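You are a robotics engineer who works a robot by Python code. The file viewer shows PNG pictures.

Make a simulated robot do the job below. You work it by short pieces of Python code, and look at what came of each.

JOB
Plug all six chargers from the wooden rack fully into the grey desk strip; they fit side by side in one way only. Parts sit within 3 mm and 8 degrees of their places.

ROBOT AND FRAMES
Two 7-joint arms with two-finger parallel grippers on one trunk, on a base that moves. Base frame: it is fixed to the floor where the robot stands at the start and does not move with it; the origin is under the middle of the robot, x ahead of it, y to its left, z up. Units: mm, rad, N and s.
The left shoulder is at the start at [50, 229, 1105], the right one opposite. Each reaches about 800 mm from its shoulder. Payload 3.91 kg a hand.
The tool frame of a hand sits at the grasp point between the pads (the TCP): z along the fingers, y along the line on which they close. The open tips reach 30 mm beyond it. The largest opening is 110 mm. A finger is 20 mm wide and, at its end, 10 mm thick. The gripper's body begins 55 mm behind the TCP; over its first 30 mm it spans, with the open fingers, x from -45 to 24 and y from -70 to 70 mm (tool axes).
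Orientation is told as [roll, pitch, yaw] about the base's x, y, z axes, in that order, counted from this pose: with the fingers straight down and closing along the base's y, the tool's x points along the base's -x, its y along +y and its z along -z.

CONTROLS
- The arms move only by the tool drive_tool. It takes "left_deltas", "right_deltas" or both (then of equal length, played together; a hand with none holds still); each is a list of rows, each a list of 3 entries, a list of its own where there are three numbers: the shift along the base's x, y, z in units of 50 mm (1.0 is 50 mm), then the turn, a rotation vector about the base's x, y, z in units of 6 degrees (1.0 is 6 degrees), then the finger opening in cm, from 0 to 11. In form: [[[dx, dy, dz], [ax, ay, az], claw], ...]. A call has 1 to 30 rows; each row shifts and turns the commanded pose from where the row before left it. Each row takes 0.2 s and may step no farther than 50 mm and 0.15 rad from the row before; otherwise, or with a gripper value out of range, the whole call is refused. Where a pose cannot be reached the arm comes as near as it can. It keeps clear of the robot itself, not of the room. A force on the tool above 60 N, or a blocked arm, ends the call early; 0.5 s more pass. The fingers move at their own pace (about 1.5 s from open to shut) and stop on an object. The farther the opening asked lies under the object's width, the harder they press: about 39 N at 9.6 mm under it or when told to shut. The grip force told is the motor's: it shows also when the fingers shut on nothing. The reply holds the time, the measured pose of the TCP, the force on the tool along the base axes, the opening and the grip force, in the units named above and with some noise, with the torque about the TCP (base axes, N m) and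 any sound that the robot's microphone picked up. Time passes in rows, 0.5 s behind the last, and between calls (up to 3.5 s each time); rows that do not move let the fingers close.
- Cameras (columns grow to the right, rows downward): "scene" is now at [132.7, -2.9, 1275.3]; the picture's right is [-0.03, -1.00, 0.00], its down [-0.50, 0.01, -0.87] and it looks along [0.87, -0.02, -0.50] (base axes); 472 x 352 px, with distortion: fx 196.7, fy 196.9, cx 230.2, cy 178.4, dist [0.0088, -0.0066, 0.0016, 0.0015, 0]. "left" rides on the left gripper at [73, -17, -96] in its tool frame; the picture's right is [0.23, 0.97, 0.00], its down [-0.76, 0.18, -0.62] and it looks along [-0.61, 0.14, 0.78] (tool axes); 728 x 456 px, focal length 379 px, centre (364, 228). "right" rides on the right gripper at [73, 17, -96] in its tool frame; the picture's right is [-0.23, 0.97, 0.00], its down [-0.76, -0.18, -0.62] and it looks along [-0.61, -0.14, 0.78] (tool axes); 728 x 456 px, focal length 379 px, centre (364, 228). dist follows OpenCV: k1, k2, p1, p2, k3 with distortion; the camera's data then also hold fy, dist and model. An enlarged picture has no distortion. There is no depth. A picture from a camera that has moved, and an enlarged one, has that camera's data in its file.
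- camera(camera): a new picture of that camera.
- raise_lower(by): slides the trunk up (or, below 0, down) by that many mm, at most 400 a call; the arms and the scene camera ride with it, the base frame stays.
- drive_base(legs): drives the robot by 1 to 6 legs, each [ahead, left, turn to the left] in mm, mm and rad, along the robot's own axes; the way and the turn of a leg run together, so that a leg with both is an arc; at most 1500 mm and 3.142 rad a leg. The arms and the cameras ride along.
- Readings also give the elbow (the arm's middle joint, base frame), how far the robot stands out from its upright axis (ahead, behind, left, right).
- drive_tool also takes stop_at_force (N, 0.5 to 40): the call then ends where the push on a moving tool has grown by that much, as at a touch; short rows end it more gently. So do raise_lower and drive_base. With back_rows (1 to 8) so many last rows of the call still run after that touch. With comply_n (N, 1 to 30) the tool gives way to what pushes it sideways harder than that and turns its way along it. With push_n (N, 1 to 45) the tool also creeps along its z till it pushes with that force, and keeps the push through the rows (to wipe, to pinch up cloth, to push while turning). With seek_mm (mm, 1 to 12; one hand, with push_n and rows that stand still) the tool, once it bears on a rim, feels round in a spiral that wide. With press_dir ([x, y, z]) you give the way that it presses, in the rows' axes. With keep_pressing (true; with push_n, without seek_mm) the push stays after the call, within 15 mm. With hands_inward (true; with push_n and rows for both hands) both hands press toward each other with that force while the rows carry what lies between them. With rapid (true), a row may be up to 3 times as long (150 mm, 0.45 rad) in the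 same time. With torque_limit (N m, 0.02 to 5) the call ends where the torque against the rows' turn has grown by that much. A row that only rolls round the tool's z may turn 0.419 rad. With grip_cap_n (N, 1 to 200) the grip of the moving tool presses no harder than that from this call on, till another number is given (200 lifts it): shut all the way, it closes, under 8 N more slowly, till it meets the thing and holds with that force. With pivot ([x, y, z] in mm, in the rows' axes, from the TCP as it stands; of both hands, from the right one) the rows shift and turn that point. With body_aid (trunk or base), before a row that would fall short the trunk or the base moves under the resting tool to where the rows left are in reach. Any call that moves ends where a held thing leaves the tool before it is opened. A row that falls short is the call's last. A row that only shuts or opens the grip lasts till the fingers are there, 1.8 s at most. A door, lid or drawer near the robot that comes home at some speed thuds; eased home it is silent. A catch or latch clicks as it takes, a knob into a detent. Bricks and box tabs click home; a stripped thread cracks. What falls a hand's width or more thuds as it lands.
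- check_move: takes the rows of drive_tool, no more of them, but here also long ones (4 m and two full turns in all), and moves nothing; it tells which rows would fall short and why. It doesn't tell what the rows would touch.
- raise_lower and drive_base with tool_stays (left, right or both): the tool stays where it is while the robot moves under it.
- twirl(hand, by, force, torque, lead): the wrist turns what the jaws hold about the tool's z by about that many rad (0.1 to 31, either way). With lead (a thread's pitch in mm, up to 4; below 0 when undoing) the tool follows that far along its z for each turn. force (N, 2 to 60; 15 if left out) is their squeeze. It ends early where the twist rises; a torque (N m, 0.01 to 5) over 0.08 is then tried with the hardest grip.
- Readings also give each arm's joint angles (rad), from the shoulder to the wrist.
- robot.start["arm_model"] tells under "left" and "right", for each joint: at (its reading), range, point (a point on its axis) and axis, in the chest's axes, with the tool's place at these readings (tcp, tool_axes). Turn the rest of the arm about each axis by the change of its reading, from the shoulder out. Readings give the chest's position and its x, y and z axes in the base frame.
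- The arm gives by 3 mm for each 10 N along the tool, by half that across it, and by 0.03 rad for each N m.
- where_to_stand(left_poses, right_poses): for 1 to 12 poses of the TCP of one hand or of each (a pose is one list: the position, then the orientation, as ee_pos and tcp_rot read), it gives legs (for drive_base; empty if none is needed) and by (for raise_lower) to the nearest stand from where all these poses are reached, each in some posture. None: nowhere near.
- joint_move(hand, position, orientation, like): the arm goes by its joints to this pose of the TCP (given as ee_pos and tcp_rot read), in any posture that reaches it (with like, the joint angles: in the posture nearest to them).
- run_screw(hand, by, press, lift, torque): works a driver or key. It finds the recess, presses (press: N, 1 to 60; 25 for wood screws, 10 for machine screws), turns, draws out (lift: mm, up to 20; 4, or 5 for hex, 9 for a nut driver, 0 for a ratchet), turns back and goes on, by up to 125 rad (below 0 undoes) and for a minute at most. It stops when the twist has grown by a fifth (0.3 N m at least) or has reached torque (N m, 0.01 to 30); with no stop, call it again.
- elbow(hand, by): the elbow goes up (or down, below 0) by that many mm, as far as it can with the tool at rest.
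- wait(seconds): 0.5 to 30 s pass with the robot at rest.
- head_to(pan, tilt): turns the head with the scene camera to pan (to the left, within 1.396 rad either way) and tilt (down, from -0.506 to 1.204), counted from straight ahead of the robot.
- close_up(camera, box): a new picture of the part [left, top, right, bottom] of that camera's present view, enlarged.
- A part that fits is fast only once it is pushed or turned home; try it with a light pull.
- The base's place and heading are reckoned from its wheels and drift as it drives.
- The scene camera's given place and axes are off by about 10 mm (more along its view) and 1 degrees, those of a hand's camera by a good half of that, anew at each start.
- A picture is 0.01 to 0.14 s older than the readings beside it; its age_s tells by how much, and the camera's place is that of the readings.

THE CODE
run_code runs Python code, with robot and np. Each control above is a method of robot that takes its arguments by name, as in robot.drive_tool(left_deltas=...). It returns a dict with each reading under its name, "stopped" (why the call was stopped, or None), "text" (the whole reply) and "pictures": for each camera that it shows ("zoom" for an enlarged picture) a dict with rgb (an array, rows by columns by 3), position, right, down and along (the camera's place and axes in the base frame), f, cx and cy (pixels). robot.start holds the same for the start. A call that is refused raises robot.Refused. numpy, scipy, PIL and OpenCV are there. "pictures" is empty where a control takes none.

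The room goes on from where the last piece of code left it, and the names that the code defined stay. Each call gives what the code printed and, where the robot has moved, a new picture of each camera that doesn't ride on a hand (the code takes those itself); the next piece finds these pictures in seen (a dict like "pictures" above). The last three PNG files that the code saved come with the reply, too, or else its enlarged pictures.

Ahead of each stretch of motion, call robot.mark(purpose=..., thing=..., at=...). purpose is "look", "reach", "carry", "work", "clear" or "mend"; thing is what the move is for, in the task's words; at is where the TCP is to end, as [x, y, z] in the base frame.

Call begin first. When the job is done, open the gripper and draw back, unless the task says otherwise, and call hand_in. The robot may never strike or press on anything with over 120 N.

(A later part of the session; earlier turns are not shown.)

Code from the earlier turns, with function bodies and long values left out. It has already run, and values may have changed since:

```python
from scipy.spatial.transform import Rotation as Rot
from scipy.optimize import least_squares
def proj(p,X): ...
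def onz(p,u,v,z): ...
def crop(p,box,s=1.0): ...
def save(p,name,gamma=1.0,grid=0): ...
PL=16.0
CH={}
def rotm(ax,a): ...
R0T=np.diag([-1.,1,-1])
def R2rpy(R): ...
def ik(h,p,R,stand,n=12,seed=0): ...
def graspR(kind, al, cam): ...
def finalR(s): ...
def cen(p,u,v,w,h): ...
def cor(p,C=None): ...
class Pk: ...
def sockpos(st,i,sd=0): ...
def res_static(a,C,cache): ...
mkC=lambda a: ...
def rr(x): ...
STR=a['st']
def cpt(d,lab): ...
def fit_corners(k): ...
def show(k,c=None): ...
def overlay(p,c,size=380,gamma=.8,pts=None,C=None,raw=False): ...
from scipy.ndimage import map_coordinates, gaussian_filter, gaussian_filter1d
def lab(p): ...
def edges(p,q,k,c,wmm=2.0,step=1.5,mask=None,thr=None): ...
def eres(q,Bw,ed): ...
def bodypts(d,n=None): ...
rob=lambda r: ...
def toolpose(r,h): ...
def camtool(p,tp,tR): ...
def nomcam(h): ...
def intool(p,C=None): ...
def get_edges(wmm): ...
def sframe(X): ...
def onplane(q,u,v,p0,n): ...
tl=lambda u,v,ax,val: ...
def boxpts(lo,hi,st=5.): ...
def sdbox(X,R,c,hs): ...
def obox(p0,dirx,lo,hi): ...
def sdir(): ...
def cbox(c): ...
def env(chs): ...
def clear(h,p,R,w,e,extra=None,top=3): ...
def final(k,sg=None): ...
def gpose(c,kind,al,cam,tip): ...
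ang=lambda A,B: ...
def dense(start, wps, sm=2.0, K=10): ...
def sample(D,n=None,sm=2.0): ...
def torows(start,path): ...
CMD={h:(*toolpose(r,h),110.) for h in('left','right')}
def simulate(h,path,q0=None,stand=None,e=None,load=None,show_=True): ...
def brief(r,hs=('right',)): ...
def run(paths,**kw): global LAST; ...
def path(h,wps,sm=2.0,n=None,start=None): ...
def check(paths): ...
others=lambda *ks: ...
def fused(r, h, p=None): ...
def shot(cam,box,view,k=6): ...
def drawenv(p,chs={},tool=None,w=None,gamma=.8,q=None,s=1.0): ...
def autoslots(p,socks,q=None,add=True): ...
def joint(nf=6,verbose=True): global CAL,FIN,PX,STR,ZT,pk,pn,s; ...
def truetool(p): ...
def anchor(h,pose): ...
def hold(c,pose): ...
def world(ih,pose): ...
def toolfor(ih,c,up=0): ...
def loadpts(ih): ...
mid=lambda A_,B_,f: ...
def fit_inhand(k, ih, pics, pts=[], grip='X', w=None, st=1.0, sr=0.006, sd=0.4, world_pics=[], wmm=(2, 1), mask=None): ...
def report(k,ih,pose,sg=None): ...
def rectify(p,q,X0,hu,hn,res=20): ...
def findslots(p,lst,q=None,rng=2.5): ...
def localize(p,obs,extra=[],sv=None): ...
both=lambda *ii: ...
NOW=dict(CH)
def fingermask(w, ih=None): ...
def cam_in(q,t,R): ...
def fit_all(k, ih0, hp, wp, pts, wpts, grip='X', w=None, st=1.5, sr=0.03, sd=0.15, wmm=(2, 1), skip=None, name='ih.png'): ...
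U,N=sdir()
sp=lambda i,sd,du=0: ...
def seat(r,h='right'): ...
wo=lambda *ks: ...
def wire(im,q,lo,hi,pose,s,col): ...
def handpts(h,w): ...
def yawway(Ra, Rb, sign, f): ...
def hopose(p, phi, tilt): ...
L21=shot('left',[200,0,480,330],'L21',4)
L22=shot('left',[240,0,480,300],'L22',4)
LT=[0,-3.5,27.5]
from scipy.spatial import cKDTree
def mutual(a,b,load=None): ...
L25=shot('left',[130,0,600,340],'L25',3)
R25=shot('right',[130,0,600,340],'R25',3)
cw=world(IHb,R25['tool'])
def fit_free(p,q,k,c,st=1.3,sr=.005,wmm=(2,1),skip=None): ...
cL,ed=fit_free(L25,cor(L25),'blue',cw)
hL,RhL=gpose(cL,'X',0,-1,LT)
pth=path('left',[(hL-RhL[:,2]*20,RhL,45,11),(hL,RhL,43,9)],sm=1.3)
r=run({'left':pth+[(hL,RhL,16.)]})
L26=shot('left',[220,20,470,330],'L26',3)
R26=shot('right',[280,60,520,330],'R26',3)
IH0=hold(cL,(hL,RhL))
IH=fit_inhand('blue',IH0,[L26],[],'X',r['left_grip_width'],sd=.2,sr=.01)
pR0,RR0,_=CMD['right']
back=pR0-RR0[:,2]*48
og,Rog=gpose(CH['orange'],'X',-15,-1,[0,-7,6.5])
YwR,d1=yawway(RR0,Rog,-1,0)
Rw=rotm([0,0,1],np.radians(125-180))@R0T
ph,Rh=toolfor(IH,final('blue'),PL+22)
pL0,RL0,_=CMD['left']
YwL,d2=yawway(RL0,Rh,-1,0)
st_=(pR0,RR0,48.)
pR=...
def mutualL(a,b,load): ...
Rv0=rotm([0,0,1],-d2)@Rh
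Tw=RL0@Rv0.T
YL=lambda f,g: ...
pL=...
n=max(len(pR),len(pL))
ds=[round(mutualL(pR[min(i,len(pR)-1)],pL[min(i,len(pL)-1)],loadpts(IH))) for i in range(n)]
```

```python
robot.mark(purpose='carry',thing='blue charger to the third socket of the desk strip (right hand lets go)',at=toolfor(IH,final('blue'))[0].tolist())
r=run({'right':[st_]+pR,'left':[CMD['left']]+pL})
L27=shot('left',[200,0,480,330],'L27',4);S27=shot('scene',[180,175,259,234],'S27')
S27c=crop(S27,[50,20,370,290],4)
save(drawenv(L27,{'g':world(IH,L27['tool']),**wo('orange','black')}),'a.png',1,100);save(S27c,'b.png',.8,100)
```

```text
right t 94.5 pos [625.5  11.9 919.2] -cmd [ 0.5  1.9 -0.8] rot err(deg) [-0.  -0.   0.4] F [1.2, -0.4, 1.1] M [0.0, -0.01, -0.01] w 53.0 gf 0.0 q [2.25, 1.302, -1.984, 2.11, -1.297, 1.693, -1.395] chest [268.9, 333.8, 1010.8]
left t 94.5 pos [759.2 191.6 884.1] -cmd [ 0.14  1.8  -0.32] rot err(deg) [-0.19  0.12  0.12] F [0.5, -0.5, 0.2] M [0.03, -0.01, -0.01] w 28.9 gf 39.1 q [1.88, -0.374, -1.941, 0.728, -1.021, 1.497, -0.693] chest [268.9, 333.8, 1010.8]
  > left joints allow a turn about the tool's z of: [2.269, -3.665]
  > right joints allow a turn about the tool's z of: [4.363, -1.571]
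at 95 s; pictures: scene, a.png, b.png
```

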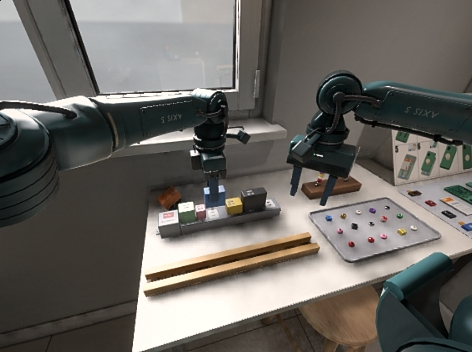

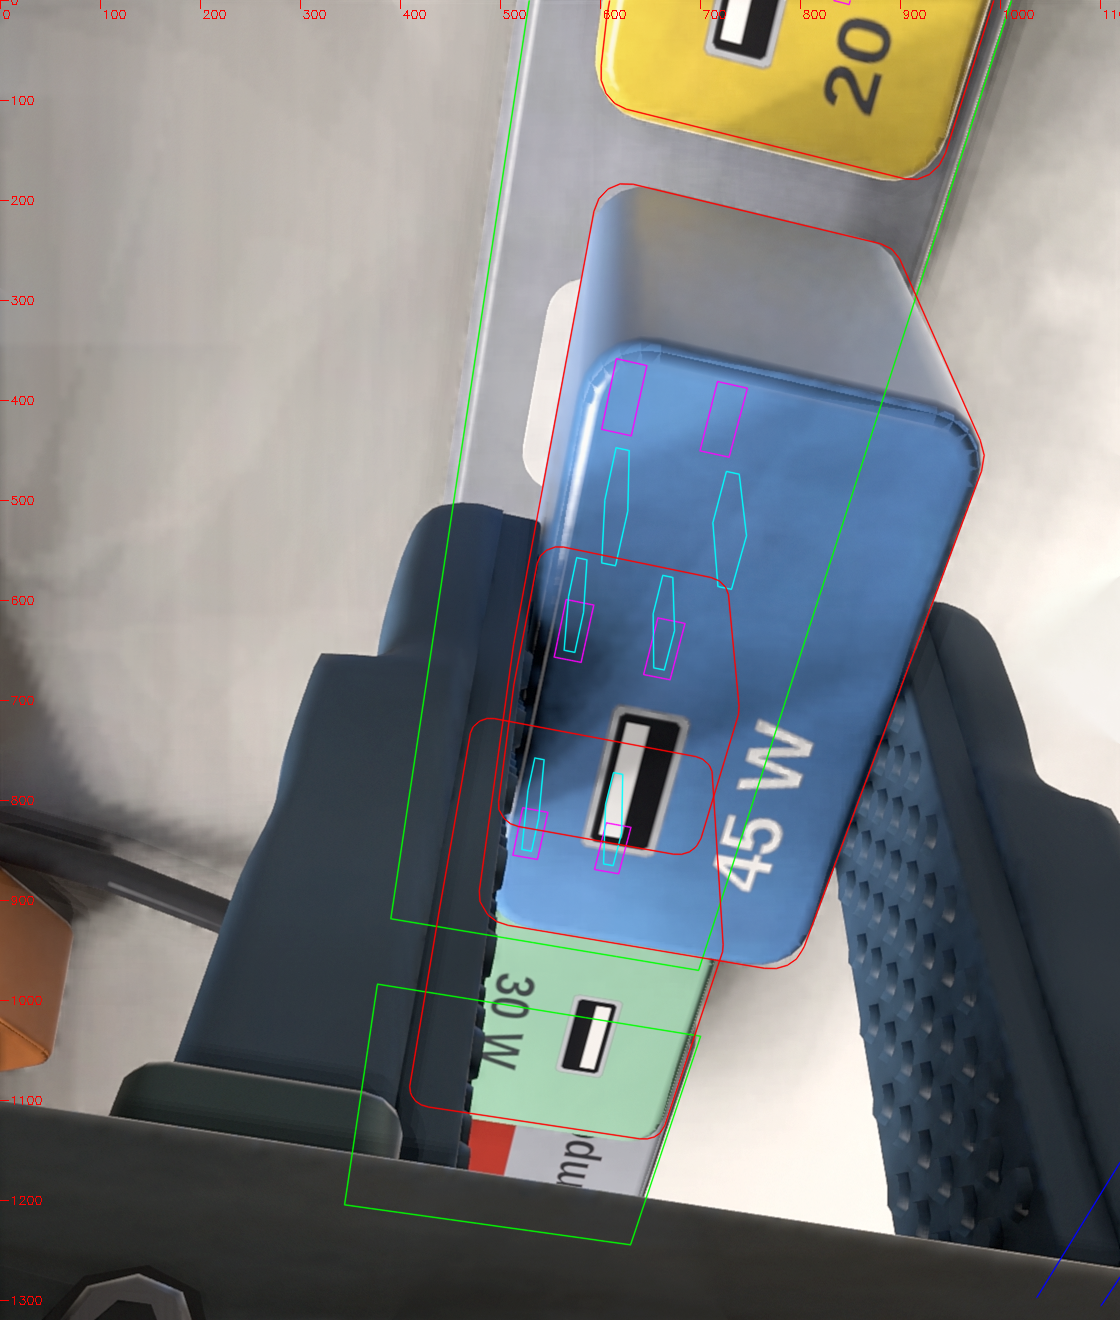

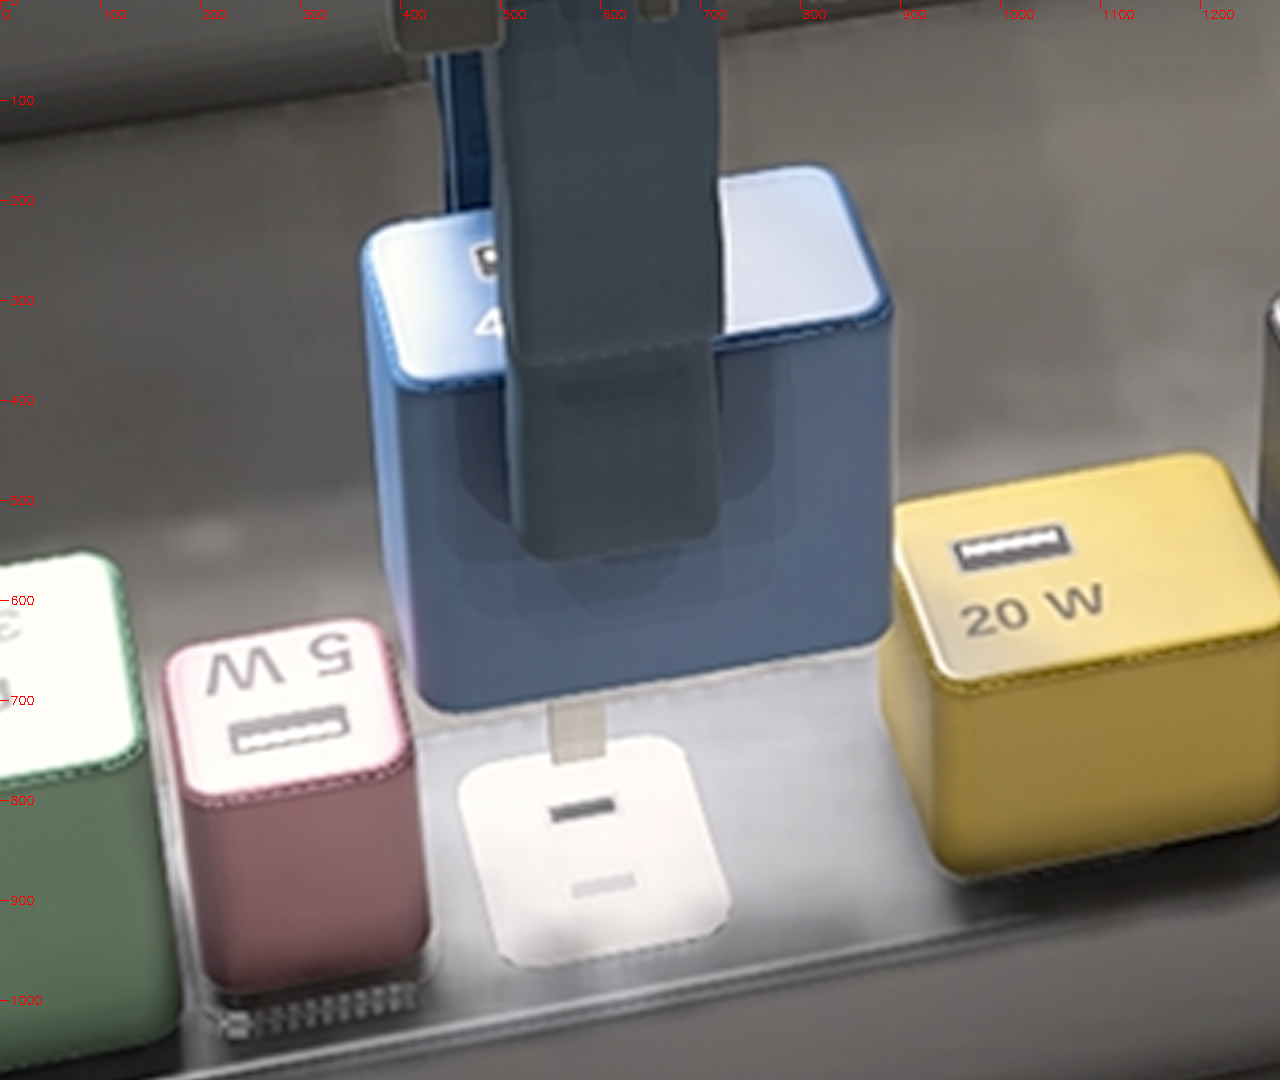

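```python
zs=STR[2]
gu=(onz(cor(L21),625,934,zs+41.4)+onz(cor(L22),486,1024,zs+41.4))/2;print(sframe(onz(cor(L21),625,934,zs+41.4)),sframe(onz(cor(L22),486,1024,zs+41.4)))
e1,e2=onz(cor(L21),589,78,zs),onz(cor(L21),556,255,zs);print(sframe(e1),sframe(e2))
save(crop(L27,[480,250,640,510],4),'a.png',1,100)
wpts=[(L27,gu,(590,1035),1.2),(L27,e1,(548,315),(1.2,4)),(L27,e2,(523,447),(1.2,4))]+[(S27c,sp(i,sd),uv,1.5) for i,sd,uv in[(2,1,(583,809)),(2,-1,(603,885))]]
IH,tt=fit_all('blue',IH,[L27],[S27],[(S27c,[-7.1,0,-PL],(579.5,762),2)],wpts,'X',29.0,sd=.25)
report('blue',IH,tt);print(tt[0]-CMD['left'][0])
```

```text
[-0.49 -4.51 41.4 ] [-0.02 -4.51 41.4 ]
[76.98 16.91  0.  ] [59.16 16.97  0.  ]
in hand: turn [-0.06 -0.69  0.08] shift [-0.94 -0.01  1.36] d [ 29.31 -34.45  17.59  45.64] cost 16.1 sd [0.2  0.28 0.2  0.24 0.11 0.33]
 V ['L27', 'S27'] [[-0.01  0.01  0.03  0.4  -0.17 -0.05]
 [ 0.   -0.02 -0.   -0.17 -0.06  0.07]]
 pts [[-0.6, -1.4]]  world [[-0.4, 0.8], [0.3, -8.2], [-0.2, 1.5], [-0.3, 0.3], [0.4, 0.4]]
blue tip offset along/across/up [-1.94 -0.07 20.32] turn (deg, about along/across/up) [-0.16  0.55  0.05]
[ 0.21  0.96 -0.33]
at 95 s; pictures: a.png, ih.png
```

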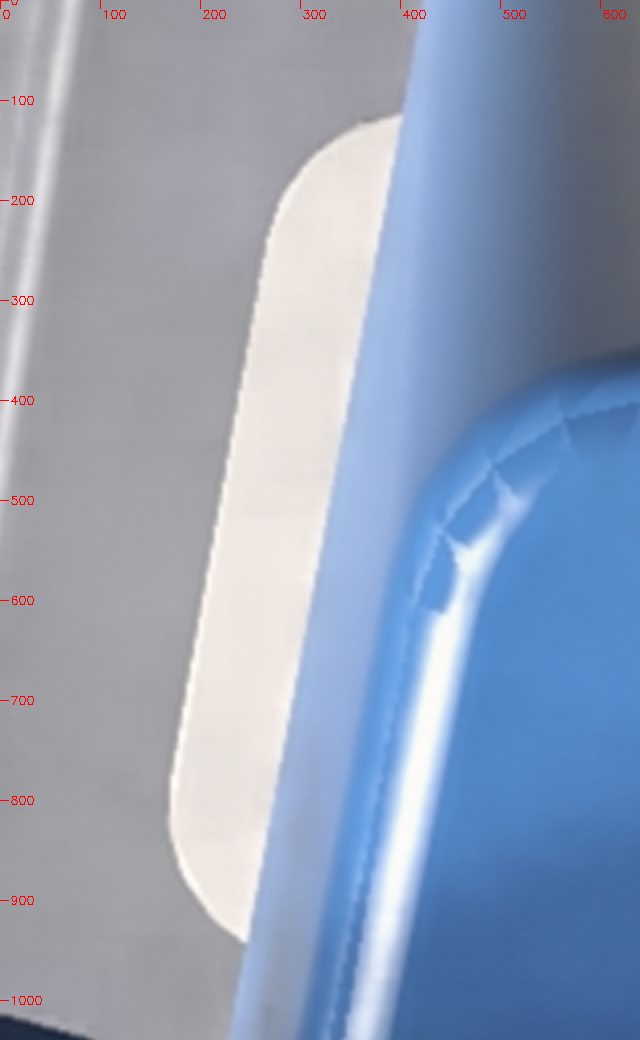

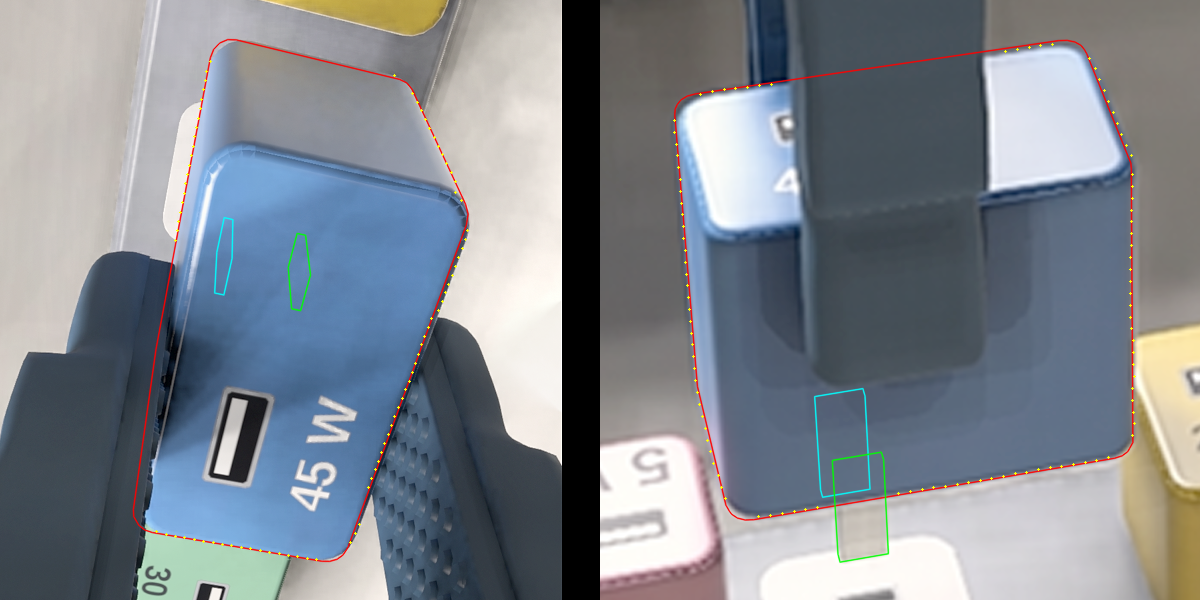

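```python
anchor('left',tt)
pf,Rf=toolfor(IH,final('blue'))
r=run({'left':path('left',[(pf+[0,0,PL+16],Rf,16,4),(pf+[0,0,PL+1.8],Rf,16,5)],sm=1.2)},stop_at_force=8)
L28=shot('left',[200,0,480,330],'L28',4);S28=shot('scene',[180,175,259,234],'S28')
S28c=crop(S28,[50,20,370,290],4)
save(drawenv(L28,{'g':world(IH,L28['tool'])}),'a.png',1,100);save(S28c,'b.png',.7,100)
```

```text
anchor [ 0.21  0.96 -0.33] [-0.13  0.12  0.14]
left t 96.0 pos [759.4 190.2 866.6] -cmd [0.43 0.65 0.99] rot err(deg) [ 0.14  0.31 -0.37] F [-0.4, 0.7, -1.3] M [0.05, -0.04, 0.0] w 28.9 gf 39.4 q [1.848, -0.367, -1.951, 0.754, -1.035, 1.459, -0.688] chest [268.8, 333.8, 1010.8]
  > left joints allow a turn about the tool's z of: [2.269, -3.665]
at 96 s; pictures: scene, a.png, b.png
```

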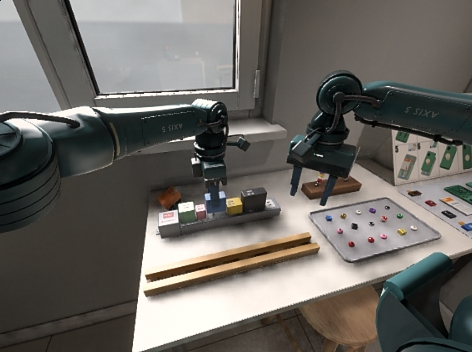

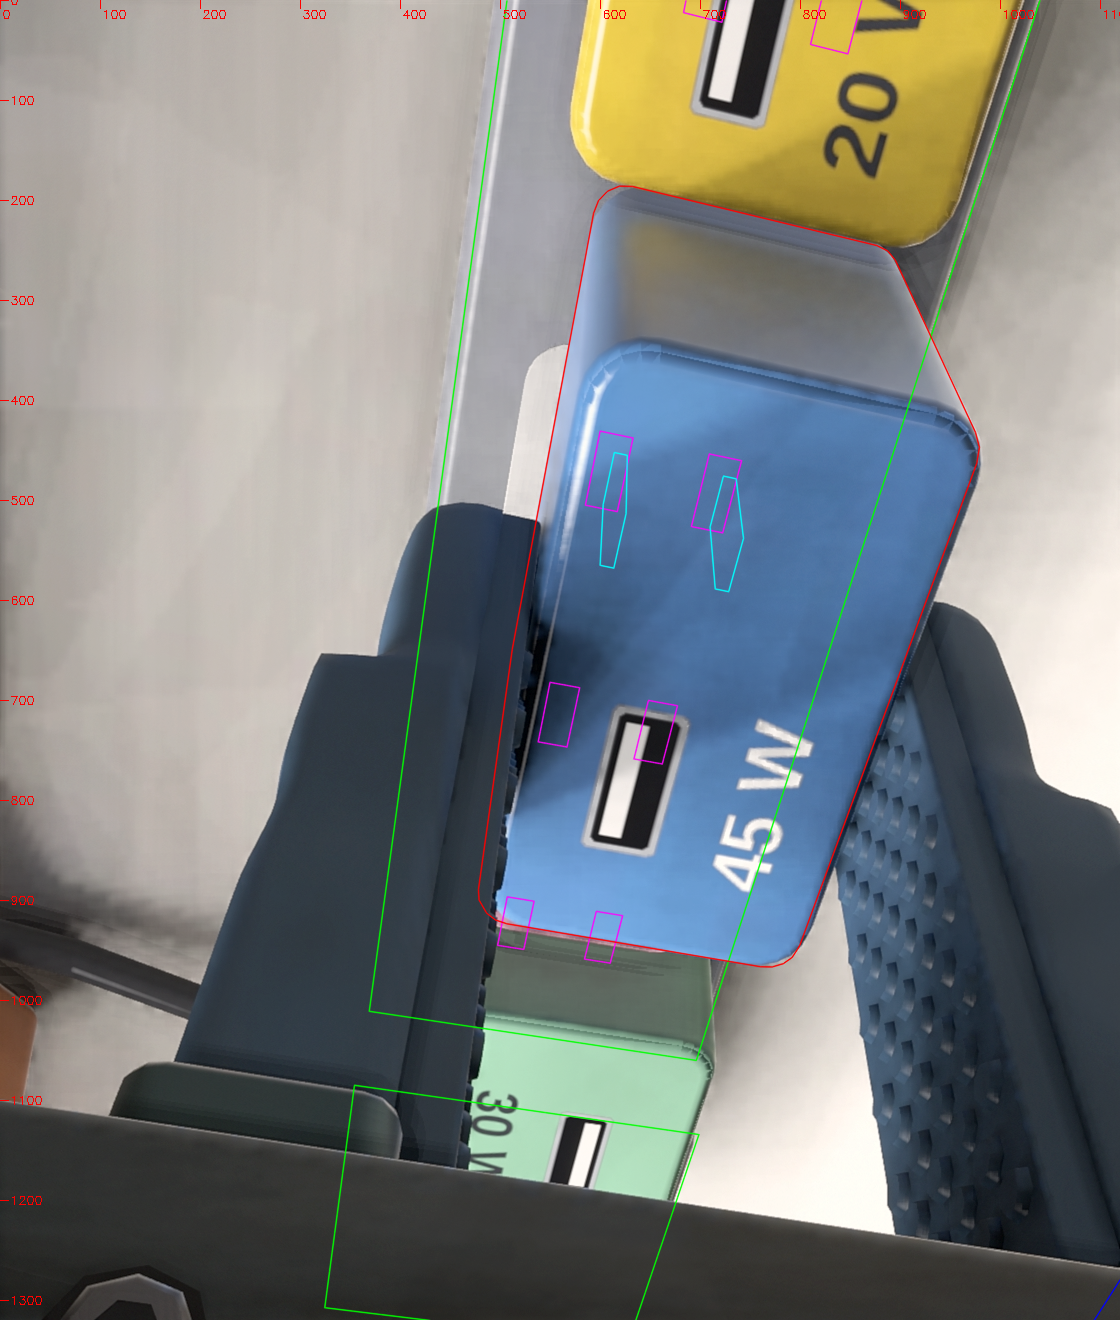

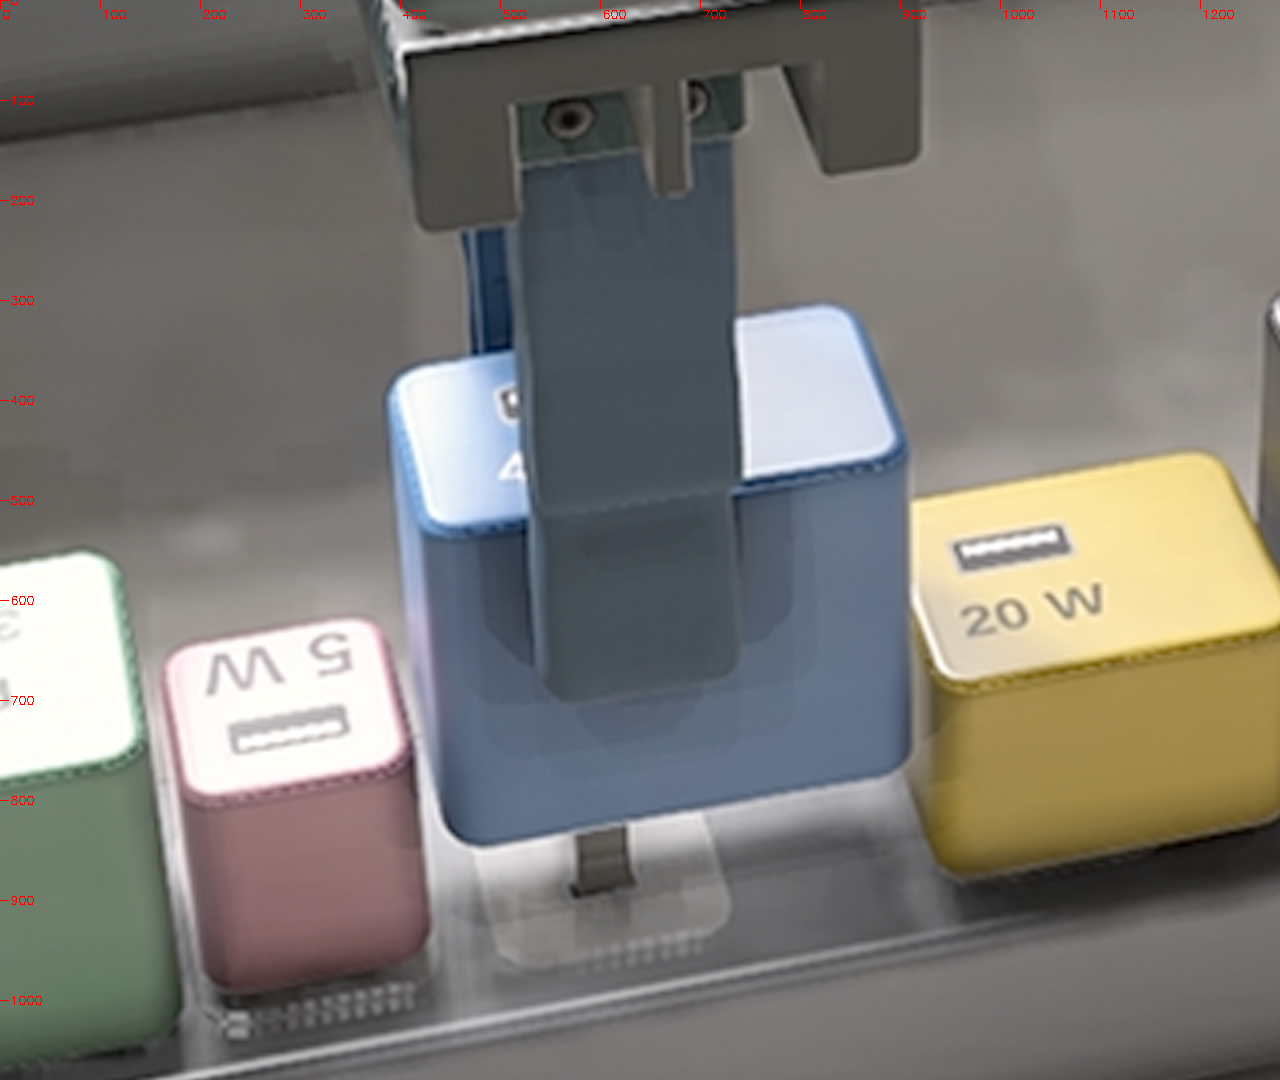

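```python
def plate_edge(p,i,n0=16.94,us=(-6,-3,0,3,6)):
    # pixels of the socket plate's long edge, found across it
    q=cor(p);U,N=sdir();g=lab(p)[...,0];o=[]
    for du in us:
        ns=np.arange(-2,2.01,.02);X=sockpos(STR,i)+U*du+N*(n0+ns)[:,None];uv=proj(q,X);pr=gaussian_filter1d(map_coordinates(g,[uv[:,1],uv[:,0]],order=1),4);d=-np.gradient(pr)*np.sign(n0);b=d.argmax()
        o.append((p,sockpos(STR,i)+U*du+N*n0,uv[b],(1.2,12)));print('%.2f(%.2f)'%(ns[b],d[b]),end=' ')
    print();return o
plate_edge(L21,2);plate_edge(L27,2)
wpts=plate_edge(L28,2,us=(7,4,1,-2))+[(S28c,sp(2,-1),(603,885),1.5)]
IH1,tt=fit_all('blue',IH,[L28],[S28],[(S28c,[-7.1,0,-PL],(605,884),(2,6))],wpts,'X',29.2,st=.1,sr=.003,sd=.02,skip=lambda p,x:p is L28 and x[1]<300)
report('blue',IH1,tt)
```

```text
0.18(1.76) 0.18(1.70) 0.18(1.70) 0.16(1.63) 0.16(1.56) 
0.16(1.48) 0.14(1.35) 0.14(1.35) 0.14(1.37) 0.14(1.31) 
0.56(1.40) 0.58(1.31) 0.60(1.42) 0.60(1.45) 
in hand: turn [ 0.01 -0.01  0.02] shift [-0.01 -0.   -0.01] d [ 29.31 -34.45  17.6   45.64] cost 9.5 sd [0.1  0.13 0.13 0.08 0.06 0.09]
 V ['L28', 'S28'] [[-0.01  0.03 -0.01  0.47 -0.15  0.31]
 [ 0.01 -0.02 -0.   -0.17 -0.07  0.08]]
 pts [[0.1, 3.3]]  world [[-0.2, 1.2], [-0.0, 1.2], [0.1, 1.3], [0.1, 1.3], [0.1, 0.3]]
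blue tip offset along/across/up [-0.04 -1.32  1.63] turn (deg, about along/across/up) [-0.36  0.11 -0.36]
at 96 s; pictures: ih.png
```

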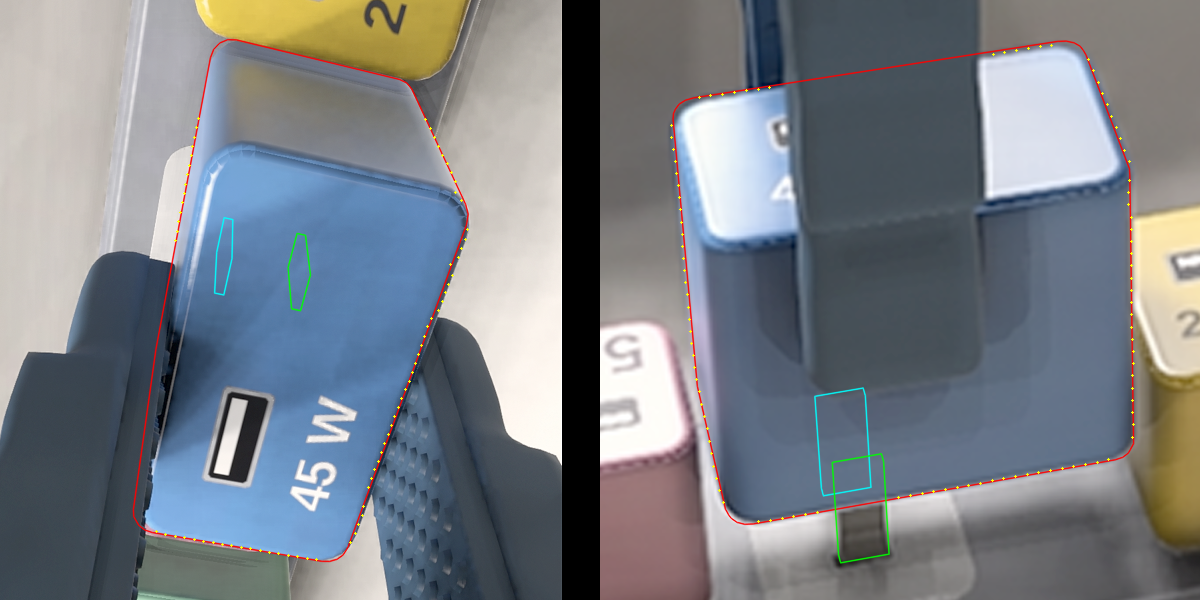

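```python
anchor('left',tt)
robot.mark(purpose='work',thing='push the blue charger into the third socket',at=pf.tolist())
pth=[(pf-N*.15+[0,0,z],Rf,16.) for z in(17.6,16,13.5,10,6,2,-2)]
r=run({'left':pth},stop_at_force=20);seat(r,'left')
S29=shot('scene',[180,175,259,234],'S29');save(crop(S29,[50,20,370,290],3),'b.png',.7,100)
```

```text
anchor [-0.87  0.03 -0.19] [ 0.16  0.35 -0.34]
left t 97.8 pos [759.6 189.2 853.1] -cmd [ 0.78 -0.37  7.29] rot err(deg) [-0.37  0.03  0.26] F [-2.8, -0.6, 14.5] M [0.01, 0.19, 0.0] w 28.9 gf 38.9 q [1.824, -0.365, -1.962, 0.759, -1.047, 1.433, -0.677] chest [267.6, 335.2, 1011.0]
  > left joints allow a turn about the tool's z of: [2.269, -3.665]
from seat along/across/up [0.26 0.67 5.29] turn [ 0.02 -0.37  0.26] force [ 0.99 -2.69 14.5 ]
at 98 s; pictures: scene, b.png
```

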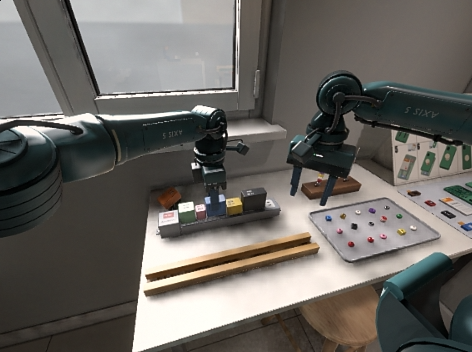

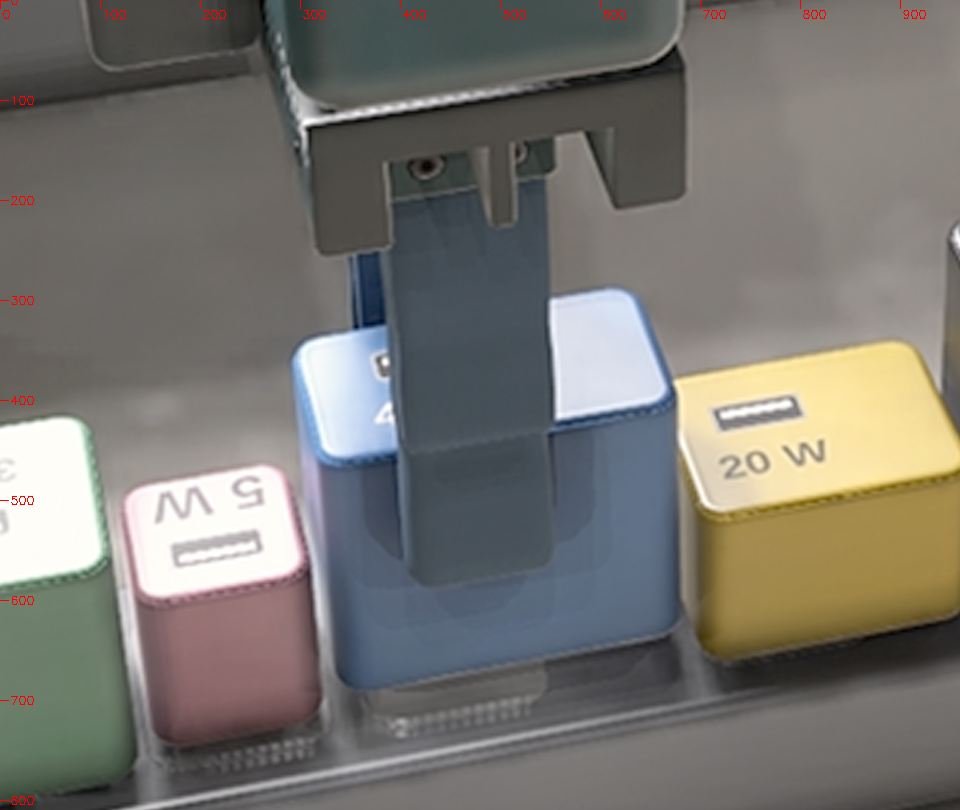

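```python
p0,R0_,_=CMD['left']
pth=[(p0+(-N*.5+[0,0,-11])*f,R0_,16.) for f in(.3,.6,.85,1)]
r=run({'left':pth},stop_at_force=20);seat(r,'left')
CH['blue']['d']=IH['d'];NOW['blue']=final('blue')
S29=shot('scene',[180,175,259,234],'S29');save(drawenv(crop(S29,[50,20,370,290],4),wo('orange'),gamma=.7),'b.png',1,100)
```

```text
left t 98.8 pos [759.2 189.5 848. ] -cmd [ 0.87 -0.14 13.19] rot err(deg) [-0.12 -0.29  0.43] F [-1.2, -1.5, 25.8] M [0.14, 0.24, -0.04] w 28.9 gf 39.0 q [1.815, -0.365, -1.967, 0.763, -1.056, 1.421, -0.672] chest [267.1, 335.3, 1010.9]
  > left joints allow a turn about the tool's z of: [2.269, -3.665]
  > heard: snap
from seat along/across/up [0.02 0.24 0.19] turn [ 0.31 -0.08  0.43] force [ 1.65 -0.98 25.8 ]
at 99 s; pictures: scene, b.png
```

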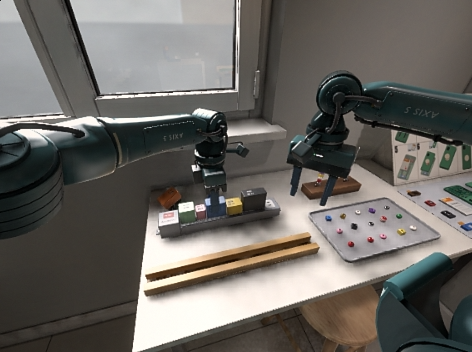

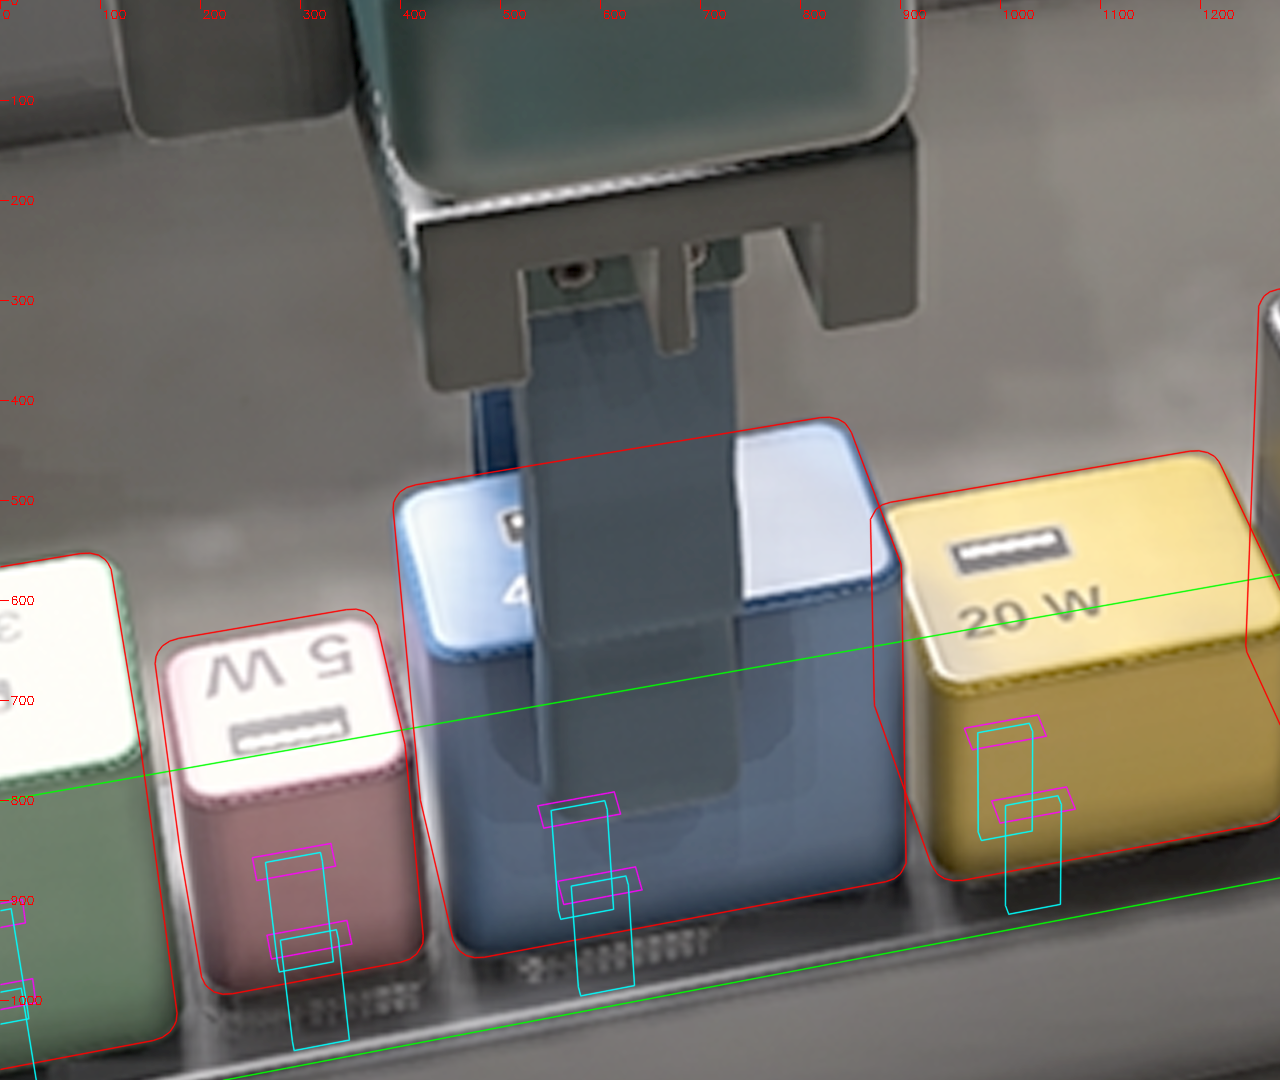

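```python
OT=[0,-7,6.5]
for th in(0,.08,.12,.16):
    S_=[268.3,334.6,.004+th,1011];Rz=rotm([0,0,1],th);c0=np.array([270,336,0.]);st_=(Rz@(CMD['right'][0]-c0)+c0,Rz@CMD['right'][1],54.)
    og,Rog=gpose(CH['orange'],'X',-17,-1,OT);Yo=CH['orange']['R'][:,1];pre=og-Rog[:,2]*22-Yo*22
    wps=[(np.array([735,240,915.]),mid(st_[1],Rog,.5),56,35),(pre-Rog[:,2]*45+[-22,8,8],mid(st_[1],Rog,.95),56,28),(pre,Rog,56,16)]
    pth=path('right',wps,start=st_);print(th);q=simulate('right',pth,stand=S_,e=env(NOW));simulate('right',path('right',[(og,Rog,54,8)],start=pth[-1]),q0=q,stand=S_,e=env(NOW))
print(og,pre)
restL=np.array([560,600,945.]);RrL=rotm([0,0,1],np.radians(-140-180))@R0T
upL=pf+[0,0,36]
pL=path('left',[(upL,Rf,46,18),(np.array([700,330,925.]),mid(Rf,RrL,.35),50,34),(restL,RrL,60,38)],start=(pf,Rf,46.));simulate('left',pL,e=env(NOW));check({'left':pL})
```

```text
0
right 20 rows; ik err 12.6 margin 0.03 q [ 1.49 -0.37 -1.57  0.39 -2.2   1.77 -1.23] [(6.7, 18, 'finger', 'orange'), (19.4, 15, 'finger', 'head'), (20.4, 19, 'body', 'sill'), (21.4, 19, 'finger', 'table'), (25.4, 11, 'finger', 'green')]
right 7 rows; ik err 12.2 margin 0.03 q [ 1.47 -0.37 -1.57  0.28 -2.23  1.72 -1.31] [(6.8, 3, 'finger', 'orange'), (11.1, 6, 'finger', 'table'), (17.5, 3, 'body', 'sill'), (25.9, 0, 'finger', 'head'), (27.2, 6, 'ring', 'sill')]
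0.08
right 19 rows; ik err 0.2 margin 0.06 q [ 1.62 -0.34 -2.21  0.4  -1.5   1.68 -1.17] [(6.7, 17, 'finger', 'orange'), (19.3, 14, 'finger', 'head'), (20.4, 18, 'body', 'sill'), (21.4, 18, 'finger', 'table'), (25.3, 10, 'finger', 'green')]
right 7 rows; ik err 0.1 margin 0.07 q [ 1.64 -0.24 -2.22  0.53 -1.5   1.64 -1.15] [(6.8, 3, 'finger', 'orange'), (11.1, 6, 'finger', 'table'), (17.5, 3, 'body', 'sill'), (25.9, 0, 'finger', 'head'), (27.2, 6, 'ring', 'sill')]
0.12
right 18 rows; ik err 0.2 margin 0.16 q [ 1.67 -0.24 -2.2   0.57 -1.49  1.68 -1.09] [(6.7, 16, 'finger', 'orange'), (19.4, 14, 'finger', 'head'), (20.4, 17, 'body', 'sill'), (21.4, 17, 'finger', 'table'), (26.1, 9, 'finger', 'green')]
right 7 rows; ik err 0.1 margin 0.17 q [ 1.68 -0.15 -2.21  0.66 -1.5   1.63 -1.08] [(6.8, 3, 'finger', 'orange'), (11.1, 6, 'finger', 'table'), (17.5, 3, 'body', 'sill'), (25.9, 0, 'finger', 'head'), (27.2, 6, 'ring', 'sill')]
0.16
right 18 rows; ik err 0.3 margin 0.24 q [ 1.7  -0.15 -2.19  0.69 -1.48  1.68 -1.02] [(6.7, 16, 'finger', 'orange'), (19.2, 13, 'finger', 'head'), (20.4, 17, 'body', 'sill'), (21.4, 17, 'finger', 'table'), (25.2, 9, 'finger', 'green')]
right 7 rows; ik err 0.1 margin 0.25 q [ 1.71 -0.07 -2.21  0.76 -1.5   1.63 -1.02] [(6.8, 3, 'finger', 'orange'), (11.1, 6, 'finger', 'table'), (17.5, 3, 'body', 'sill'), (25.9, 0, 'finger', 'head'), (27.2, 6, 'ring', 'sill')]
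[883.36 300.07 804.07] [872.36 332.05 814.43]
left 17 rows; ik err 0.3 margin 0.04 q [ 2.34  1.25 -1.91  2.35 -1.13  1.69 -1.37] [(7.6, 0, 'finger', 'blue'), (16.6, 0, 'finger', 'pink'), (24.7, 0, 'finger', 'yellow'), (32.3, 0, 'finger', 'strip'), (34.9, 3, 'finger', 'green')]
every row is in reach
at 99 s; pictures: scene
```

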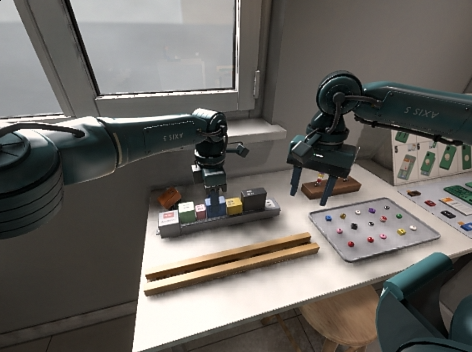

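```python
restL=np.array([620,560,945.])
robot.mark(purpose='clear',thing='blue charger',at=restL.tolist())
p0,R0_,_=CMD['left']
rel=[((p0+pf)/2,Rf,16.),(pf-[0,0,1],Rf,16.),(pf-[0,0,1],Rf,46.)]
pL=path('left',[(upL,Rf,46,18),(np.array([715,320,922.]),mid(Rf,RrL,.35),46,34),(restL,RrL,46,38)],start=rel[-1]);simulate('left',pL,e=env(NOW))
r=run({'left':rel+pL});assert not r['stopped']
S30=shot('scene',[140,170,345,310],'S30');before=r
robot.mark(purpose='reach',thing='orange charger (turn the base for reach)',at=og.tolist())
r=robot.drive_base(legs=[[0,0,0.13]]);LAST=r;print(r['text'])
S31=shot('scene',[160,165,400,320],'S31')
save(drawenv(S30,NOW),'a.png',1,100);save(drawenv(S31,NOW),'b.png',1,100)
```

```text
left 15 rows; ik err 0.2 margin 0.04 q [ 2.25  1.01 -1.92  2.15 -1.15  1.58 -1.36] [(7.6, 0, 'finger', 'blue'), (16.6, 0, 'finger', 'pink'), (24.6, 0, 'finger', 'yellow'), (31.5, 0, 'finger', 'strip'), (34.5, 3, 'finger', 'green')]
left t 103.1 pos [618.3 559.6 945.5] -cmd [-1.7 -0.4  0.5] rot err(deg) [-0.44  0.08  0.17] F [-0.6, -0.5, -0.4] M [-0.01, 0.01, -0.01] w 46.1 gf 0.0 q [2.258, 1.004, -1.92, 2.147, -1.138, 1.578, -1.363] chest [267.4, 334.6, 1012.8]
  > left joints allow a turn about the tool's z of: [1.571, -4.538]
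clock: 104.2
left_ee_pos: [585.4, 602.4, 945.1]
left_tcp_rot: [-0.003, 0.007, 0.834]
left_wrist_force: [-0.2, -0.1, 0.5]
left_torque: [-0.02, 0.04, 0.0]
left_grip_width: 46.1
left_grasp_force: 0.1
left_joint angles: [2.258, 1.002, -1.922, 2.145, -1.136, 1.58, -1.361]
left_elbow: [394.9, 837.2, 1120.4]
right_ee_pos: [663.0, 59.4, 919.1]
right_tcp_rot: [-0.001, 0.003, -0.824]
right_wrist_force: [0.2, 0.4, 0.1]
right_torque: [-0.01, 0.03, 0.01]
right_grip_width: 53.0
right_grasp_force: 0.1
right_joint angles: [2.246, 1.302, -1.986, 2.11, -1.299, 1.689, -1.395]
right_elbow: [467.1, -167.3, 1066.9]
trunk travel left (down, up): [-232.0, 271.0]
robot x, y, heading: [268.8, 335.8, 0.139]
stands out: [416.0, 295.0, 546.0, 590.0]
chest position: [266.6, 335.7, 1011.5]
chest axes: [[0.9908, 0.1355, 0.0], [-0.1355, 0.9908, 0.0], [0.0, 0.0, 1.0]]
head pan, tilt: [-0.4, 0.62]
at 104 s; pictures: scene, a.png, b.png
```

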